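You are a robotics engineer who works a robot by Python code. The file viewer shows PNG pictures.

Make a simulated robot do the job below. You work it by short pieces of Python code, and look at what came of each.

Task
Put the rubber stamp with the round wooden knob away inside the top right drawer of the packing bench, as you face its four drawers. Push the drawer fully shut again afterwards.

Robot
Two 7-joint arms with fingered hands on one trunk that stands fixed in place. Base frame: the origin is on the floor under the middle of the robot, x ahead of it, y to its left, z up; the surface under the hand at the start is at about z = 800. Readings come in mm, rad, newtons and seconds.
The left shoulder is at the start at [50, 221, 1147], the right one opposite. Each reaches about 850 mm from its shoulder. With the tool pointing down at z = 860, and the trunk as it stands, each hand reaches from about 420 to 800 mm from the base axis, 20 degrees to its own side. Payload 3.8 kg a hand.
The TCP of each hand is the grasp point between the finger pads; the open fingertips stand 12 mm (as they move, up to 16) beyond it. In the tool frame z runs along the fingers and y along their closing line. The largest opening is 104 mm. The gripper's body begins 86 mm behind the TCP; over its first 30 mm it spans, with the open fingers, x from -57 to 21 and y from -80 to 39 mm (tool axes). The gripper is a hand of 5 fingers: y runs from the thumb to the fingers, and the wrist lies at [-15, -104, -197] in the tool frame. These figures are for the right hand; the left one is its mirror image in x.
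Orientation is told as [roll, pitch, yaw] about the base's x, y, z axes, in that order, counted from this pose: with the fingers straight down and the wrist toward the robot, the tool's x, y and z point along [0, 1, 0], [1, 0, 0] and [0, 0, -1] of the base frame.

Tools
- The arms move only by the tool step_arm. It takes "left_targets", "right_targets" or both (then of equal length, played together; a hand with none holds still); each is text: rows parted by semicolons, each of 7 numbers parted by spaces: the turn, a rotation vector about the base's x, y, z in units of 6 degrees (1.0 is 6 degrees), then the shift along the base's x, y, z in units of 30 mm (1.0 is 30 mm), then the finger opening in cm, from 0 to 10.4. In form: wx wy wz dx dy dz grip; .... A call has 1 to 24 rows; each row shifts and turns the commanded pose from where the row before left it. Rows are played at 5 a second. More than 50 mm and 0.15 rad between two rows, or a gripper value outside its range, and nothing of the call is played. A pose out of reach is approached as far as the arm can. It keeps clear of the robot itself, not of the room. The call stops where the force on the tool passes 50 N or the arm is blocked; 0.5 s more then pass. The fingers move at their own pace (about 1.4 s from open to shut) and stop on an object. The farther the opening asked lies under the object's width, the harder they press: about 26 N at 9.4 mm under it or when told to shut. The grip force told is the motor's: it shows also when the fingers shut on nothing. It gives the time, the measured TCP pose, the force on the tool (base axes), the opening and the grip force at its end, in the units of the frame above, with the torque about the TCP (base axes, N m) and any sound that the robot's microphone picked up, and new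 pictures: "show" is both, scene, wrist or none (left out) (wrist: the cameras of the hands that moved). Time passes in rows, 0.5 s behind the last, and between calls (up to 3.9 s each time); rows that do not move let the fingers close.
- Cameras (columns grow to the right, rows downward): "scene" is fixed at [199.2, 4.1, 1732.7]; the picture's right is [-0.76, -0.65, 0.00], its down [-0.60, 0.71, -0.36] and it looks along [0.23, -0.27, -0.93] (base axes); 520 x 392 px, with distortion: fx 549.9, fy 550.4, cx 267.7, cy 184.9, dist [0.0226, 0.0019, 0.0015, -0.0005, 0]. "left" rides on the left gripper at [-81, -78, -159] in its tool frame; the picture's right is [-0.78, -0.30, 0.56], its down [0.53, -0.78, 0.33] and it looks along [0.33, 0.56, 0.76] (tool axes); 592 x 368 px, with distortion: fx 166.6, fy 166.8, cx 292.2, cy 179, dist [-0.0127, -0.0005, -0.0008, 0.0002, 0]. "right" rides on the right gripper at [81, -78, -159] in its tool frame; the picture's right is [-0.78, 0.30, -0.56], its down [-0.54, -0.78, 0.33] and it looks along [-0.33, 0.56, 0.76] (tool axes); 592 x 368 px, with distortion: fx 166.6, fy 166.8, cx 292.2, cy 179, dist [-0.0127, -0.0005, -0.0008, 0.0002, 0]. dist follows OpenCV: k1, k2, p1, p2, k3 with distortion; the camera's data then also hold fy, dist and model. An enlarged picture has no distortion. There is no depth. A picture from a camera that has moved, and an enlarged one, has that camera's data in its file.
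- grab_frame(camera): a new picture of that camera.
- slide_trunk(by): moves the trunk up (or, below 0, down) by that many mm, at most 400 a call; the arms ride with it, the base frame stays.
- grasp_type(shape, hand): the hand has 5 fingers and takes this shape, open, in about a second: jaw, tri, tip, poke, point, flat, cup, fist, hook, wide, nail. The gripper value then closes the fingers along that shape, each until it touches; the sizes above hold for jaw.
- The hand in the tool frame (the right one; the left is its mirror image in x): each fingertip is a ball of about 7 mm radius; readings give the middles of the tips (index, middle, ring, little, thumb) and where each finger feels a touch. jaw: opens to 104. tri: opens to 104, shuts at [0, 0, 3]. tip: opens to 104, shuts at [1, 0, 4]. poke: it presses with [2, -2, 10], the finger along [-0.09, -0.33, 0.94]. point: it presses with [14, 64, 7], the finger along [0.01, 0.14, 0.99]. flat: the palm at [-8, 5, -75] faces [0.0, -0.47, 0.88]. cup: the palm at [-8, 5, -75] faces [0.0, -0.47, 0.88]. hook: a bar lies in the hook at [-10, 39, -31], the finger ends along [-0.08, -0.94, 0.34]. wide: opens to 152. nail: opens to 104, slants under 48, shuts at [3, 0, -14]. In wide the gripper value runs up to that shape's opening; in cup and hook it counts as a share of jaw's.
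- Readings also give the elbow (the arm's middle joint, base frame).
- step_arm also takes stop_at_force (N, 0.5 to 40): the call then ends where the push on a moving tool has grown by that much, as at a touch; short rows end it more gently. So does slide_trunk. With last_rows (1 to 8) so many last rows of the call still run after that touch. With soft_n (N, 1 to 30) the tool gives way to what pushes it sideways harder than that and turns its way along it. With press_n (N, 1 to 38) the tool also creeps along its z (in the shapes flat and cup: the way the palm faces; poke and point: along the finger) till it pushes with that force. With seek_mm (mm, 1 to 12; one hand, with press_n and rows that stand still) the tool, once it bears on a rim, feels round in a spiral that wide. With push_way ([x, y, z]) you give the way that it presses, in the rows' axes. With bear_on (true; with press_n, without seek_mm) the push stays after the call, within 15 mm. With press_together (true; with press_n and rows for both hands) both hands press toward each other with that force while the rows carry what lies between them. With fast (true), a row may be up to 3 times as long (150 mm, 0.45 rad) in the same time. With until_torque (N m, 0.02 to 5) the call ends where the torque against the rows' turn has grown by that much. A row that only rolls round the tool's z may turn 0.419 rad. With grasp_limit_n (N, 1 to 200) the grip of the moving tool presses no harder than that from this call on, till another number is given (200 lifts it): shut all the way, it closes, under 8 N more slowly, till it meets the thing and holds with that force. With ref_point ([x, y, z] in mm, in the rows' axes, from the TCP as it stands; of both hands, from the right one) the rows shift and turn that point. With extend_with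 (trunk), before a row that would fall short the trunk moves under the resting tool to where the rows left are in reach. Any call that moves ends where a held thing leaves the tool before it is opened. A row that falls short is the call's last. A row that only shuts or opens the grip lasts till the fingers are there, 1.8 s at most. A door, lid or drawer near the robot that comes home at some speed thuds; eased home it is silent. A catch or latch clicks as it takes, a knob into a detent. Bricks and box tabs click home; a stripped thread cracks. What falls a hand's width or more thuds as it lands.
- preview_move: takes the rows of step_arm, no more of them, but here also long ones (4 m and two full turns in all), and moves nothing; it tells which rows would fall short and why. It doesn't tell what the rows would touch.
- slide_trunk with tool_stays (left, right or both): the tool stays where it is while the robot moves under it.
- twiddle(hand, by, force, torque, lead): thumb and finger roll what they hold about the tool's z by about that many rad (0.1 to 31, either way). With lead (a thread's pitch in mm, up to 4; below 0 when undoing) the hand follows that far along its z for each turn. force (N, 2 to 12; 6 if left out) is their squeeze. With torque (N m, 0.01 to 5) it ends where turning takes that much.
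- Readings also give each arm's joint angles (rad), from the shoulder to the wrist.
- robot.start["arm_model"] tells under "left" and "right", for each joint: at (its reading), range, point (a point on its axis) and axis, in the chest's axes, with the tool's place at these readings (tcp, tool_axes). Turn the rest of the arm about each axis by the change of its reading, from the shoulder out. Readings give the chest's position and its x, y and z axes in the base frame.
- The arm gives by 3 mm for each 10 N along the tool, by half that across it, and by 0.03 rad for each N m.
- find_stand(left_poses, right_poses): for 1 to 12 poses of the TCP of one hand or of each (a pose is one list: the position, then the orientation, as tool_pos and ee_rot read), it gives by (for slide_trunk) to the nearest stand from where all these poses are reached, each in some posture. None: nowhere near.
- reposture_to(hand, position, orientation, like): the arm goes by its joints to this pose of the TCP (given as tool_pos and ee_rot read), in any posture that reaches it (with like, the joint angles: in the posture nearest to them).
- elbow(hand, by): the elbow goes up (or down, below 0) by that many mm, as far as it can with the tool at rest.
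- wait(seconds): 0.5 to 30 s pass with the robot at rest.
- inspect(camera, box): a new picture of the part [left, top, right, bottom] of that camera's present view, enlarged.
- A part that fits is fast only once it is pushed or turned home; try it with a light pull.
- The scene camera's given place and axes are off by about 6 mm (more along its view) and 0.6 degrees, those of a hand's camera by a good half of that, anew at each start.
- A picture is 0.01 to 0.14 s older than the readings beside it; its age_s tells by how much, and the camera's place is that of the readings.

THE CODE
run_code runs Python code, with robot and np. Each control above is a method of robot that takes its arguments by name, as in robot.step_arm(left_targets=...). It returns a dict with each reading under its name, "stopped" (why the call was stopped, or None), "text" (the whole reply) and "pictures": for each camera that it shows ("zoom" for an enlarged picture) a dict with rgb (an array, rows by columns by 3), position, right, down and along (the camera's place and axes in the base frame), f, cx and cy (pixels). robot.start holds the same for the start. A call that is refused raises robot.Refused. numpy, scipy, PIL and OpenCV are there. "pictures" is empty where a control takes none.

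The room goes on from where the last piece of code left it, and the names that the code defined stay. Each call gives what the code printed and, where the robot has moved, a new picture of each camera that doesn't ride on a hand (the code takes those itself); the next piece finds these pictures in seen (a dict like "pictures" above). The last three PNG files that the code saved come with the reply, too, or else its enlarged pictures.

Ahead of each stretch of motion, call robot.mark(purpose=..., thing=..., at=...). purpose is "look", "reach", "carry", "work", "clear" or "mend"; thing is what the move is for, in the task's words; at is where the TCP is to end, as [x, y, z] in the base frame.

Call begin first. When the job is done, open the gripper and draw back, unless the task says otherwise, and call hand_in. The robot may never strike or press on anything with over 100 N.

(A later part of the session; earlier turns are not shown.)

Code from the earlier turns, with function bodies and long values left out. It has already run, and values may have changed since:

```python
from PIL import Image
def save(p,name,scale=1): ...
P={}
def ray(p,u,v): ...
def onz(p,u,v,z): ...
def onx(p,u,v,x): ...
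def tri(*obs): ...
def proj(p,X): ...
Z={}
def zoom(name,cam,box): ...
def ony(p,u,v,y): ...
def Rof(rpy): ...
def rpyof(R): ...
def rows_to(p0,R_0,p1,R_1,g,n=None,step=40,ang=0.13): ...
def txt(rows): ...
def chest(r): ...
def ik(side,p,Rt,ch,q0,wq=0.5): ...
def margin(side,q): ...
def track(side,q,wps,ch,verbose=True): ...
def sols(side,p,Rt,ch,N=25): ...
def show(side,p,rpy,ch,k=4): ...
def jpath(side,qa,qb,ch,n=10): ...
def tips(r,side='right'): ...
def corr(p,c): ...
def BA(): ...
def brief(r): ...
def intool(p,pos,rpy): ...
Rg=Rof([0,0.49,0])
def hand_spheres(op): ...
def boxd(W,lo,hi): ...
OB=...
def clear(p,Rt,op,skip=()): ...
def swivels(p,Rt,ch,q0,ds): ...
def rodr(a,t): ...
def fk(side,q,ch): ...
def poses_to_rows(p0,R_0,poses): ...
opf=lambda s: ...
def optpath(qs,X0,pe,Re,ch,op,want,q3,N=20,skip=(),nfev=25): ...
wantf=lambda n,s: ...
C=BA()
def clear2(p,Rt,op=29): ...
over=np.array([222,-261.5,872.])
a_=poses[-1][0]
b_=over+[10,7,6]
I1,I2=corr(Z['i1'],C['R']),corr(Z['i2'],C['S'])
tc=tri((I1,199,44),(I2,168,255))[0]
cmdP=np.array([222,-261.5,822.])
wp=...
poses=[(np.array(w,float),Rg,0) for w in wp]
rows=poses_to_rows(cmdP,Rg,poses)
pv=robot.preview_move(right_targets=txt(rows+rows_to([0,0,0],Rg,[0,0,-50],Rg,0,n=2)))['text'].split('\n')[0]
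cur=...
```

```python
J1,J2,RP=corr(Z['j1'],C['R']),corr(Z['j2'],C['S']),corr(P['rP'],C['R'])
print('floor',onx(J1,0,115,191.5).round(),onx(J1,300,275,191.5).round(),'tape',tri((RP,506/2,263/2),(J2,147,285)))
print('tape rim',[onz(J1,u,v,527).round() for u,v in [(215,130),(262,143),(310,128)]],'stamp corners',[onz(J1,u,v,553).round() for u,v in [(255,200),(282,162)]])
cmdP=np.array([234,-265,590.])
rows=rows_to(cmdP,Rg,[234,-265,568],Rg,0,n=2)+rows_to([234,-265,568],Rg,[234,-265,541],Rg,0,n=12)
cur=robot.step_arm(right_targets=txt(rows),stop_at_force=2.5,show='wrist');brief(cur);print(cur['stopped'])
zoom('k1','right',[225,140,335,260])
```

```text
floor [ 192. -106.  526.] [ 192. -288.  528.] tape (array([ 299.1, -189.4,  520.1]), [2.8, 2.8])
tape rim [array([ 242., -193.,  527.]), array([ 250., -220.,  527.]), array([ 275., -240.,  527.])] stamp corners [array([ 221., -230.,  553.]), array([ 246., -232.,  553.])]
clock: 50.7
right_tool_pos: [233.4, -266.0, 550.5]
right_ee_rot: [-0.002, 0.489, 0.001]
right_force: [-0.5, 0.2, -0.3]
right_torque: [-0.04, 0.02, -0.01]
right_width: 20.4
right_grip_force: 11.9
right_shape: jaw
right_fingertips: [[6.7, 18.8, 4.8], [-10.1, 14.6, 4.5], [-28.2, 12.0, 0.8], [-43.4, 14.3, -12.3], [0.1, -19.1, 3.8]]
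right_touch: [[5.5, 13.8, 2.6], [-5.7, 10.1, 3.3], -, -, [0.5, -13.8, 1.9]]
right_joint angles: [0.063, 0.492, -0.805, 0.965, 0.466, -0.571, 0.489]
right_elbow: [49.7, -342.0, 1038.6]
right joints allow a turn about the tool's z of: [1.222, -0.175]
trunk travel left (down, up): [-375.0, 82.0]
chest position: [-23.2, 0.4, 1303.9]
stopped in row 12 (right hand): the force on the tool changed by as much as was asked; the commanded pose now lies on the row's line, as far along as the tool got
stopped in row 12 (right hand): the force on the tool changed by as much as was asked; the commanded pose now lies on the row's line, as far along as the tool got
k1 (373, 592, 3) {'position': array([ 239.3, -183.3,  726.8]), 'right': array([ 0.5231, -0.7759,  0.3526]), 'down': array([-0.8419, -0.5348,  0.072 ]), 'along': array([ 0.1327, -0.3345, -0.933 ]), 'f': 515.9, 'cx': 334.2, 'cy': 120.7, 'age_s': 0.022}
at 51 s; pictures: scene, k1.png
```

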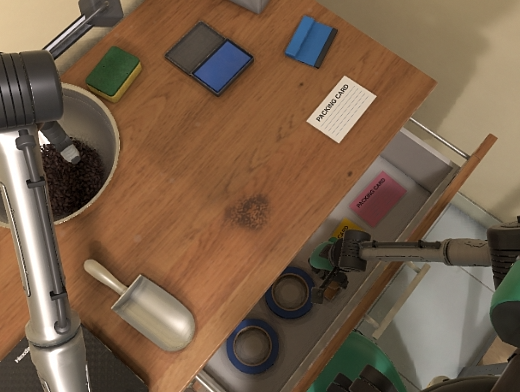

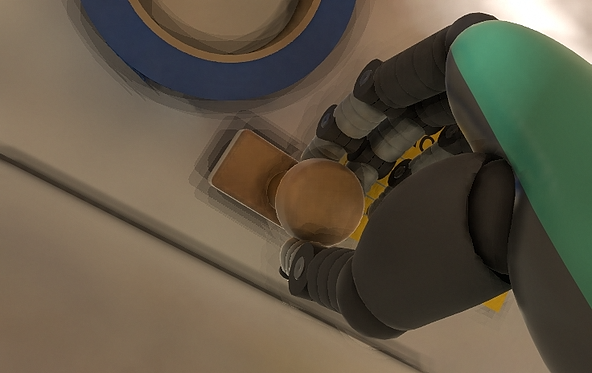

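```python
CH=chest(cur);qR=np.array(cur['right_joint angles']);cmdP=np.array([233.7,-265.5,550.3])
W_=[(233.7,-265.5,550.3,.49,4.3),(237.5,-265.5,557.5,.49,4.3),(245,-265.5,572,.49,4.3),(244,-265.5,598,.49,4.3),(240,-265.5,626,.49,2.9),(236,-265.5,655,.49,2.4),(231,-265.5,680,.49,2.0),(225,-265.5,700,.49,2.0),(220,-266,721,.49,2.0),(219,-266,746,.49,2.0),(220,-267,776,.49,2.0),(214,-269,806,.48,1.4),(192,-271,820,.43,0.8),(162,-273,822,.36,0.4),(128,-275,817,.28,0.4),(96,-276,803,.20,0.4),(70,-276,781,.12,0.4),(56,-276,753,.05,0.4),(52,-276,727,.01,0.4),(52,-276,707,0,0.4)]
poses=[(np.array(w[:3],float),Rof([0,w[3],0]),w[4]) for w in W_]
q=qR
for (p,Rt,g) in poses:
    c=clear(p,Rt,g*10,('stamp','scoop'));k=min(c,key=c.get);q,e=ik('right',p,Rt,CH,q);print(p,k,round(c[k]),q.round(2),round(e,1))
rows=poses_to_rows(cmdP,Rg,poses)
R00=Rof([0,0,0])
print(robot.preview_move(right_targets=txt(rows+rows_to([52,0,0],R00,[240,0,0],R00,0.4,n=4)))['text'])
print(clear(np.array([234,-276,707.]),R00,4,('stamp','scoop','bar','front','wall')))
```

```text
[ 233.7 -265.5  550.3] wall 9 [ 0.06  0.5  -0.8   0.97  0.47 -0.57  0.49] 0.0
[ 237.5 -265.5  557.5] wall 12 [ 0.05  0.52 -0.8   1.01  0.47 -0.6   0.5 ] 0.0
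[ 245.  -265.5  572. ] wall 20 [ 0.04  0.55 -0.79  1.09  0.47 -0.65  0.51] 0.0
[ 244.  -265.5  598. ] table 16 [-0.    0.63 -0.77  1.26  0.46 -0.72  0.56] 0.0
[ 240.  -265.5  626. ] table 18 [-0.05  0.7  -0.74  1.42  0.45 -0.79  0.61] 0.0
[ 236.  -265.5  655. ] wall 19 [-0.1   0.78 -0.72  1.56  0.45 -0.86  0.66] 0.0
[ 231.  -265.5  680. ] wall 20 [-0.14  0.84 -0.7   1.68  0.46 -0.9   0.7 ] 0.0
[ 225.  -265.5  700. ] table 20 [-0.18  0.9  -0.68  1.78  0.46 -0.94  0.74] 0.0
[ 220. -266.  721.] table 16 [-0.21  0.96 -0.65  1.87  0.47 -0.97  0.77] 0.0
[ 219. -266.  746.] table 17 [-0.23  1.02 -0.62  1.96  0.5  -1.    0.8 ] 0.0
[ 220. -267.  776.] front 22 [-0.25  1.09 -0.59  2.06  0.54 -1.04  0.83] 0.0
[ 214. -269.  806.] front 35 [-0.3   1.2  -0.54  2.17  0.57 -1.05  0.9 ] 0.0
[ 192. -271.  820.] front 37 [-0.43  1.35 -0.51  2.28  0.47 -0.95  1.08] 0.0
[ 162. -273.  822.] front 33 [-0.56  1.49 -0.55  2.36  0.2  -0.85  1.36] 0.0
[ 128. -275.  817.] trunk2 30 [-0.66  1.55 -0.64  2.39 -0.17 -0.84  1.67] 0.0
[  96. -276.  803.] trunk2 31 [-0.76  1.51 -0.72  2.35 -0.5  -0.87  1.86] 0.0
[  70. -276.  781.] trunk2 31 [-0.83  1.39 -0.77  2.25 -0.78 -0.89  1.98] 0.0
[  56. -276.  753.] bar 26 [-0.83  1.26 -0.81  2.11 -0.98 -0.87  2.06] 0.0
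[  52. -276.  727.] bar 18 [-0.8   1.16 -0.83  1.98 -1.1  -0.84  2.11] 0.0
[  52. -276.  707.] bar 18 [-0.77  1.09 -0.84  1.89 -1.14 -0.81  2.14] 0.0
every row is in reach
right fingertips at the last pose, as now bent (base frame): [[259.0, -269.0, 703.0], [254.0, -287.0, 703.0], [252.0, -304.0, 706.0], [254.0, -319.0, 719.0], [221.0, -276.0, 704.0]]
{'table': 34.0, 'trunk': 42.85057965343307, 'trunk2': 48.34638899074369}
at 51 s; pictures: scene
```

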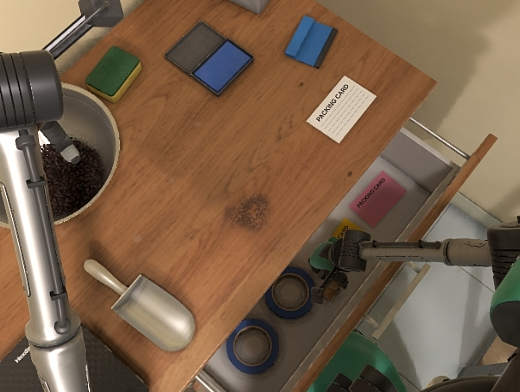

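```python
robot.mark(purpose='clear',thing='rubber stamp with the round wooden knob',at=[214,-269,806])
cur=robot.step_arm(right_targets=txt(rows[:12]),show='both');brief(cur);print(cur['stopped'])
zoom('m1','right',[205,130,315,230])
zoom('m2','scene',[280,220,380,330])
```

```text
clock: 54.7
right_tool_pos: [215.6, -268.0, 804.5]
right_ee_rot: [-0.004, 0.482, -0.001]
right_force: [-0.5, -0.5, -0.5]
right_torque: [0.04, 0.0, -0.04]
right_width: 16.3
right_grip_force: 3.0
right_shape: jaw
right_fingertips: [[6.7, 13.9, 3.8], [-11.6, 15.3, 2.2], [-28.4, 15.2, 0.8], [-42.3, 16.3, -12.8], [0.5, -12.5, 1.9]]
right_joint angles: [-0.297, 1.18, -0.534, 2.164, 0.567, -1.066, 0.888]
right_elbow: [1.5, -485.0, 1177.7]
right joints allow a turn about the tool's z of: [1.222, -3.665]
trunk travel left (down, up): [-375.0, 82.0]
chest position: [-23.5, 0.6, 1304.1]
None
m1 (373, 592, 3) {'position': array([ 218.5, -186.6,  983.4]), 'right': array([ 0.5194, -0.7754,  0.3592]), 'down': array([-0.8431, -0.5334,  0.0679]), 'along': array([ 0.1389, -0.3381, -0.9308]), 'f': 618.8, 'cx': 416.4, 'cy': 182.5, 'age_s': 0.041}
m2 (392, 520, 3) {'position': array([ 199.2,    4.1, 1732.7]), 'right': array([-0.7641, -0.6451,  0.    ]), 'down': array([-0.6022,  0.7134, -0.3584]), 'along': array([ 0.2312, -0.2739, -0.9336]), 'f': 1964.4, 'cx': 37.6, 'cy': -125.0, 'age_s': 0.031}
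at 55 s; pictures: scene, m1.png, m2.png
```

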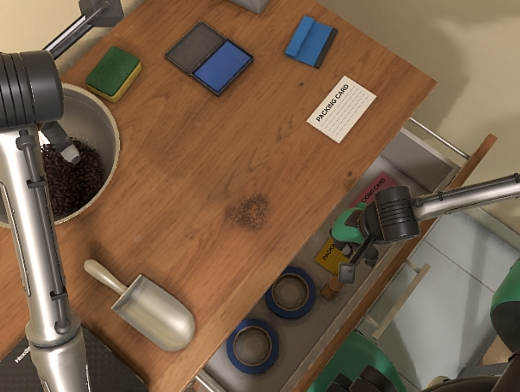

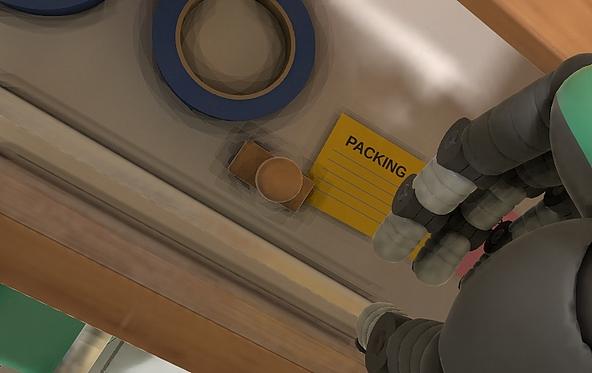

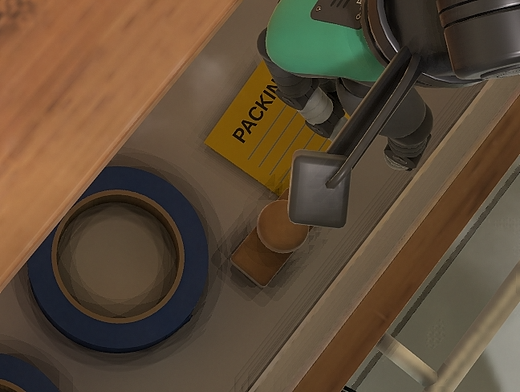

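```python
robot.mark(purpose='reach',thing='handle of the top right drawer',at=[52,-276,707])
cur=robot.step_arm(right_targets=txt(rows[12:]));brief(cur);print(cur['stopped'])
zoom('n1','scene',[280,200,480,380])
ok=cur['stopped'] is None and np.linalg.norm(np.array(cur['right_tool_pos'])-[52,-276,707])<6 and np.abs(cur['right_ee_rot']).max()<0.05
if ok:
    robot.mark(purpose='work',thing='top right drawer',at=[237,-275,707])
    rows2=rows_to([52,-276,707],R00,[222,-274.7,707],R00,0.4,n=10)+rows_to([222,-274.7,707],R00,[250,-274.5,707],R00,0.4,n=8)
    cur=robot.step_arm(right_targets=txt(rows2),stop_at_force=16,show='both');brief(cur);print(cur['stopped'])
    P['rE']=cur['pictures']['right'];save(P['rE'],'rE.png',2)
    zoom('n2','scene',[170,190,400,392])
```

```text
clock: 56.9
right_tool_pos: [51.2, -274.5, 706.5]
right_ee_rot: [0.003, 0.004, 0.001]
right_force: [0.2, 0.3, 0.3]
right_torque: [-0.01, -0.03, -0.03]
right_width: 3.7
right_grip_force: 0.1
right_shape: jaw
right_fingertips: [[6.4, 8.5, 4.6], [-11.4, 9.0, 4.0], [-28.6, 9.1, 0.8], [-42.0, 12.3, -11.3], [-0.1, -9.7, 3.2]]
right_joint angles: [-0.803, 1.059, -0.785, 1.887, -1.147, -0.773, 2.114]
right_elbow: [-87.1, -467.2, 1180.1]
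right joints allow a turn about the tool's z of: [3.316, -1.222]
trunk travel left (down, up): [-375.0, 82.0]
chest position: [-25.0, -0.1, 1306.0]
None
n1 (392, 520, 3) {'position': array([ 199.2,    4.1, 1732.7]), 'right': array([-0.7641, -0.6451,  0.    ]), 'down': array([-0.6022,  0.7134, -0.3584]), 'along': array([ 0.2312, -0.2739, -0.9336]), 'f': 1202.0, 'cx': 15.1, 'cy': -32.8, 'age_s': 0.027}
clock: 65.7
right_tool_pos: [232.0, -273.7, 703.6]
right_ee_rot: [0.002, -0.004, -0.004]
right_force: [-9.0, -0.1, -1.3]
right_torque: [0.02, -0.32, -0.13]
right_width: 4.0
right_grip_force: 0.0
right_shape: jaw
right_fingertips: [[6.4, 8.5, 4.6], [-10.7, 9.7, 4.6], [-28.6, 9.1, 0.8], [-42.0, 12.3, -11.3], [-0.1, -9.7, 3.2]]
right_touch: [-, [-10.7, 46.4, -39.7], -, -, -]
right_joint angles: [-0.379, 1.004, -0.749, 1.838, -0.506, -0.614, 1.576]
right_elbow: [-31.7, -456.8, 1136.0]
right joints allow a turn about the tool's z of: [3.142, -5.411]
trunk travel left (down, up): [-376.0, 80.0]
chest position: [-25.5, -0.5, 1305.4]
heard: click
stopped in row 18 (right hand): the force on the tool changed by as much as was asked; the commanded pose now lies on the row's line, as far along as the tool got
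stopped in row 18 (right hand): the force on the tool changed by as much as was asked; the commanded pose now lies on the row's line, as far along as the tool got
n2 (392, 520, 3) {'position': array([ 199.2,    4.1, 1732.7]), 'right': array([-0.7641, -0.6451,  0.    ]), 'down': array([-0.6022,  0.7134, -0.3584]), 'along': array([ 0.2312, -0.2739, -0.9336]), 'f': 1071.9, 'cx': 226.2, 'cy': -9.9, 'age_s': 0.039}
at 66 s; pictures: scene, n1.png, rE.png, n2.png
```

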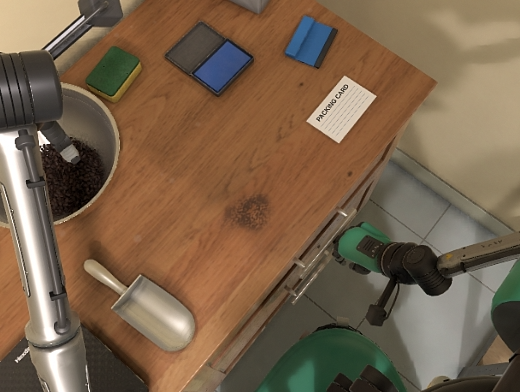

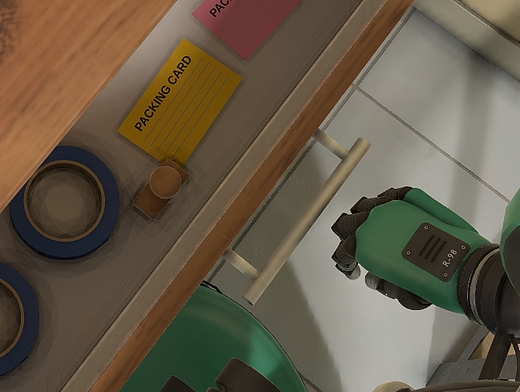

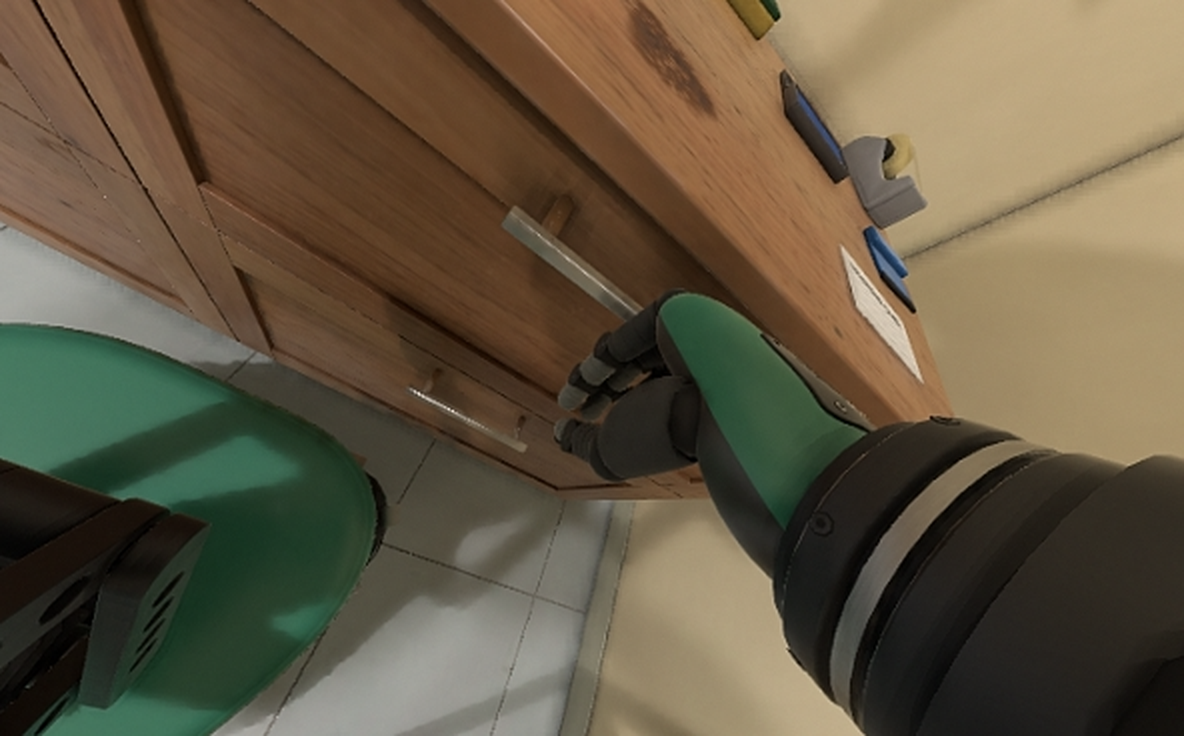

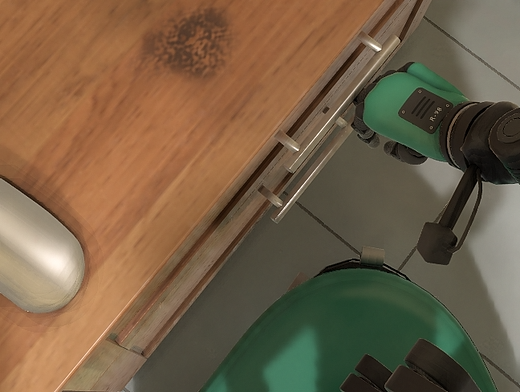

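```python
robot.mark(purpose='clear',thing='top right drawer',at=[142,-304,735])
rows3=[[0,0,0,-0.6,0,0,0.4],[0,0,0,-0.8,-0.2,0.2,3],[0,0,0,-0.8,-0.4,0.4,7],[0,0,0,-0.6,-0.3,0.3,10.4],[0,0,0,-0.3,-0.1,0.1,10.4],[0,0,0,0,0,0,10.4]]
cur=robot.step_arm(right_targets=txt(rows3));brief(cur);print(cur['stopped'])
e1=zoom('e1','scene',[295,222,345,272])
e2=robot.inspect(camera='scene',box=[230,180,390,330])['pictures']['zoom']
Image.fromarray(np.hstack([Z['s6']['rgb'],e1['rgb']]).astype('uint8')).save('cmp1.png')
now=robot.grab_frame(camera='scene')['pictures']['scene']
Image.fromarray(np.hstack([P['scene']['rgb'],now['rgb']]).astype('uint8')).save('cmp2.png')
```

```text
clock: 67.4
right_tool_pos: [143.8, -305.5, 736.7]
right_ee_rot: [-0.002, 0.003, -0.002]
right_force: [0.8, -0.4, 0.5]
right_torque: [0.0, -0.02, -0.03]
right_width: 97.5
right_grip_force: 0.0
right_shape: jaw
right_fingertips: [[6.1, 54.7, 4.3], [-10.7, 57.7, 3.7], [-27.7, 56.6, 0.5], [-42.6, 55.0, -17.9], [-0.2, -58.3, 1.7]]
right_joint angles: [-0.75, 1.215, -0.625, 2.011, -0.82, -0.677, 1.943]
right_elbow: [-49.0, -489.0, 1202.9]
right joints allow a turn about the tool's z of: [3.142, -0.698]
trunk travel left (down, up): [-376.0, 80.0]
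chest position: [-24.5, 0.9, 1304.0]
None
e1 (392, 520, 3) {'position': array([ 199.2,    4.1, 1732.7]), 'right': array([-0.7641, -0.6451,  0.    ]), 'down': array([-0.6022,  0.7134, -0.3584]), 'along': array([ 0.2312, -0.2739, -0.9336]), 'f': 4315.0, 'cx': -150.5, 'cy': -290.6, 'age_s': 0.028}
at 68 s; pictures: scene, e1.png, cmp1.png, cmp2.png
```

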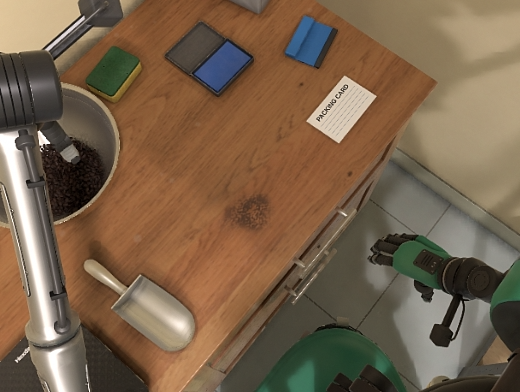

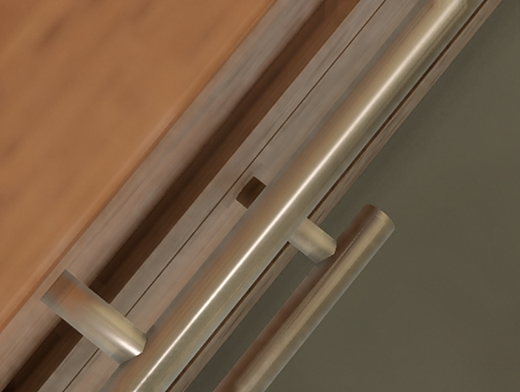

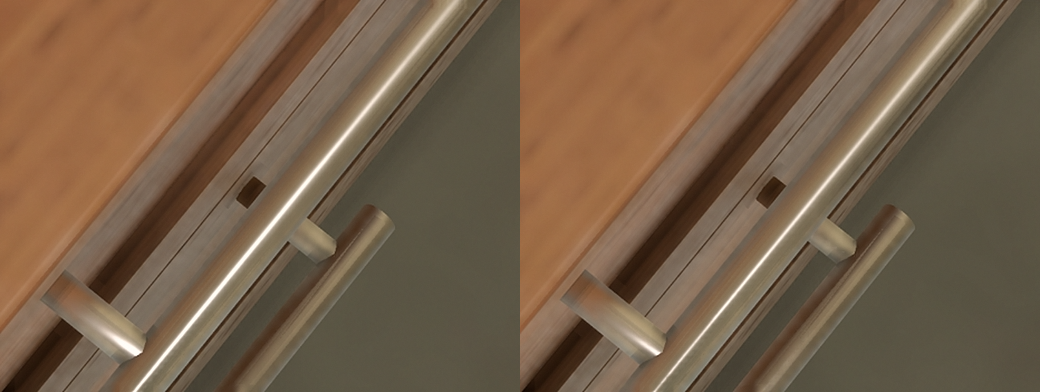

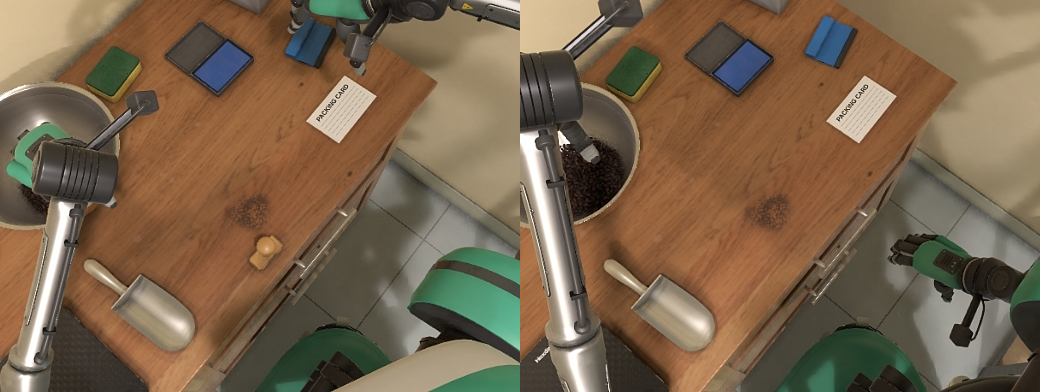

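Request:
hand_in()

```text
Handed in.
```

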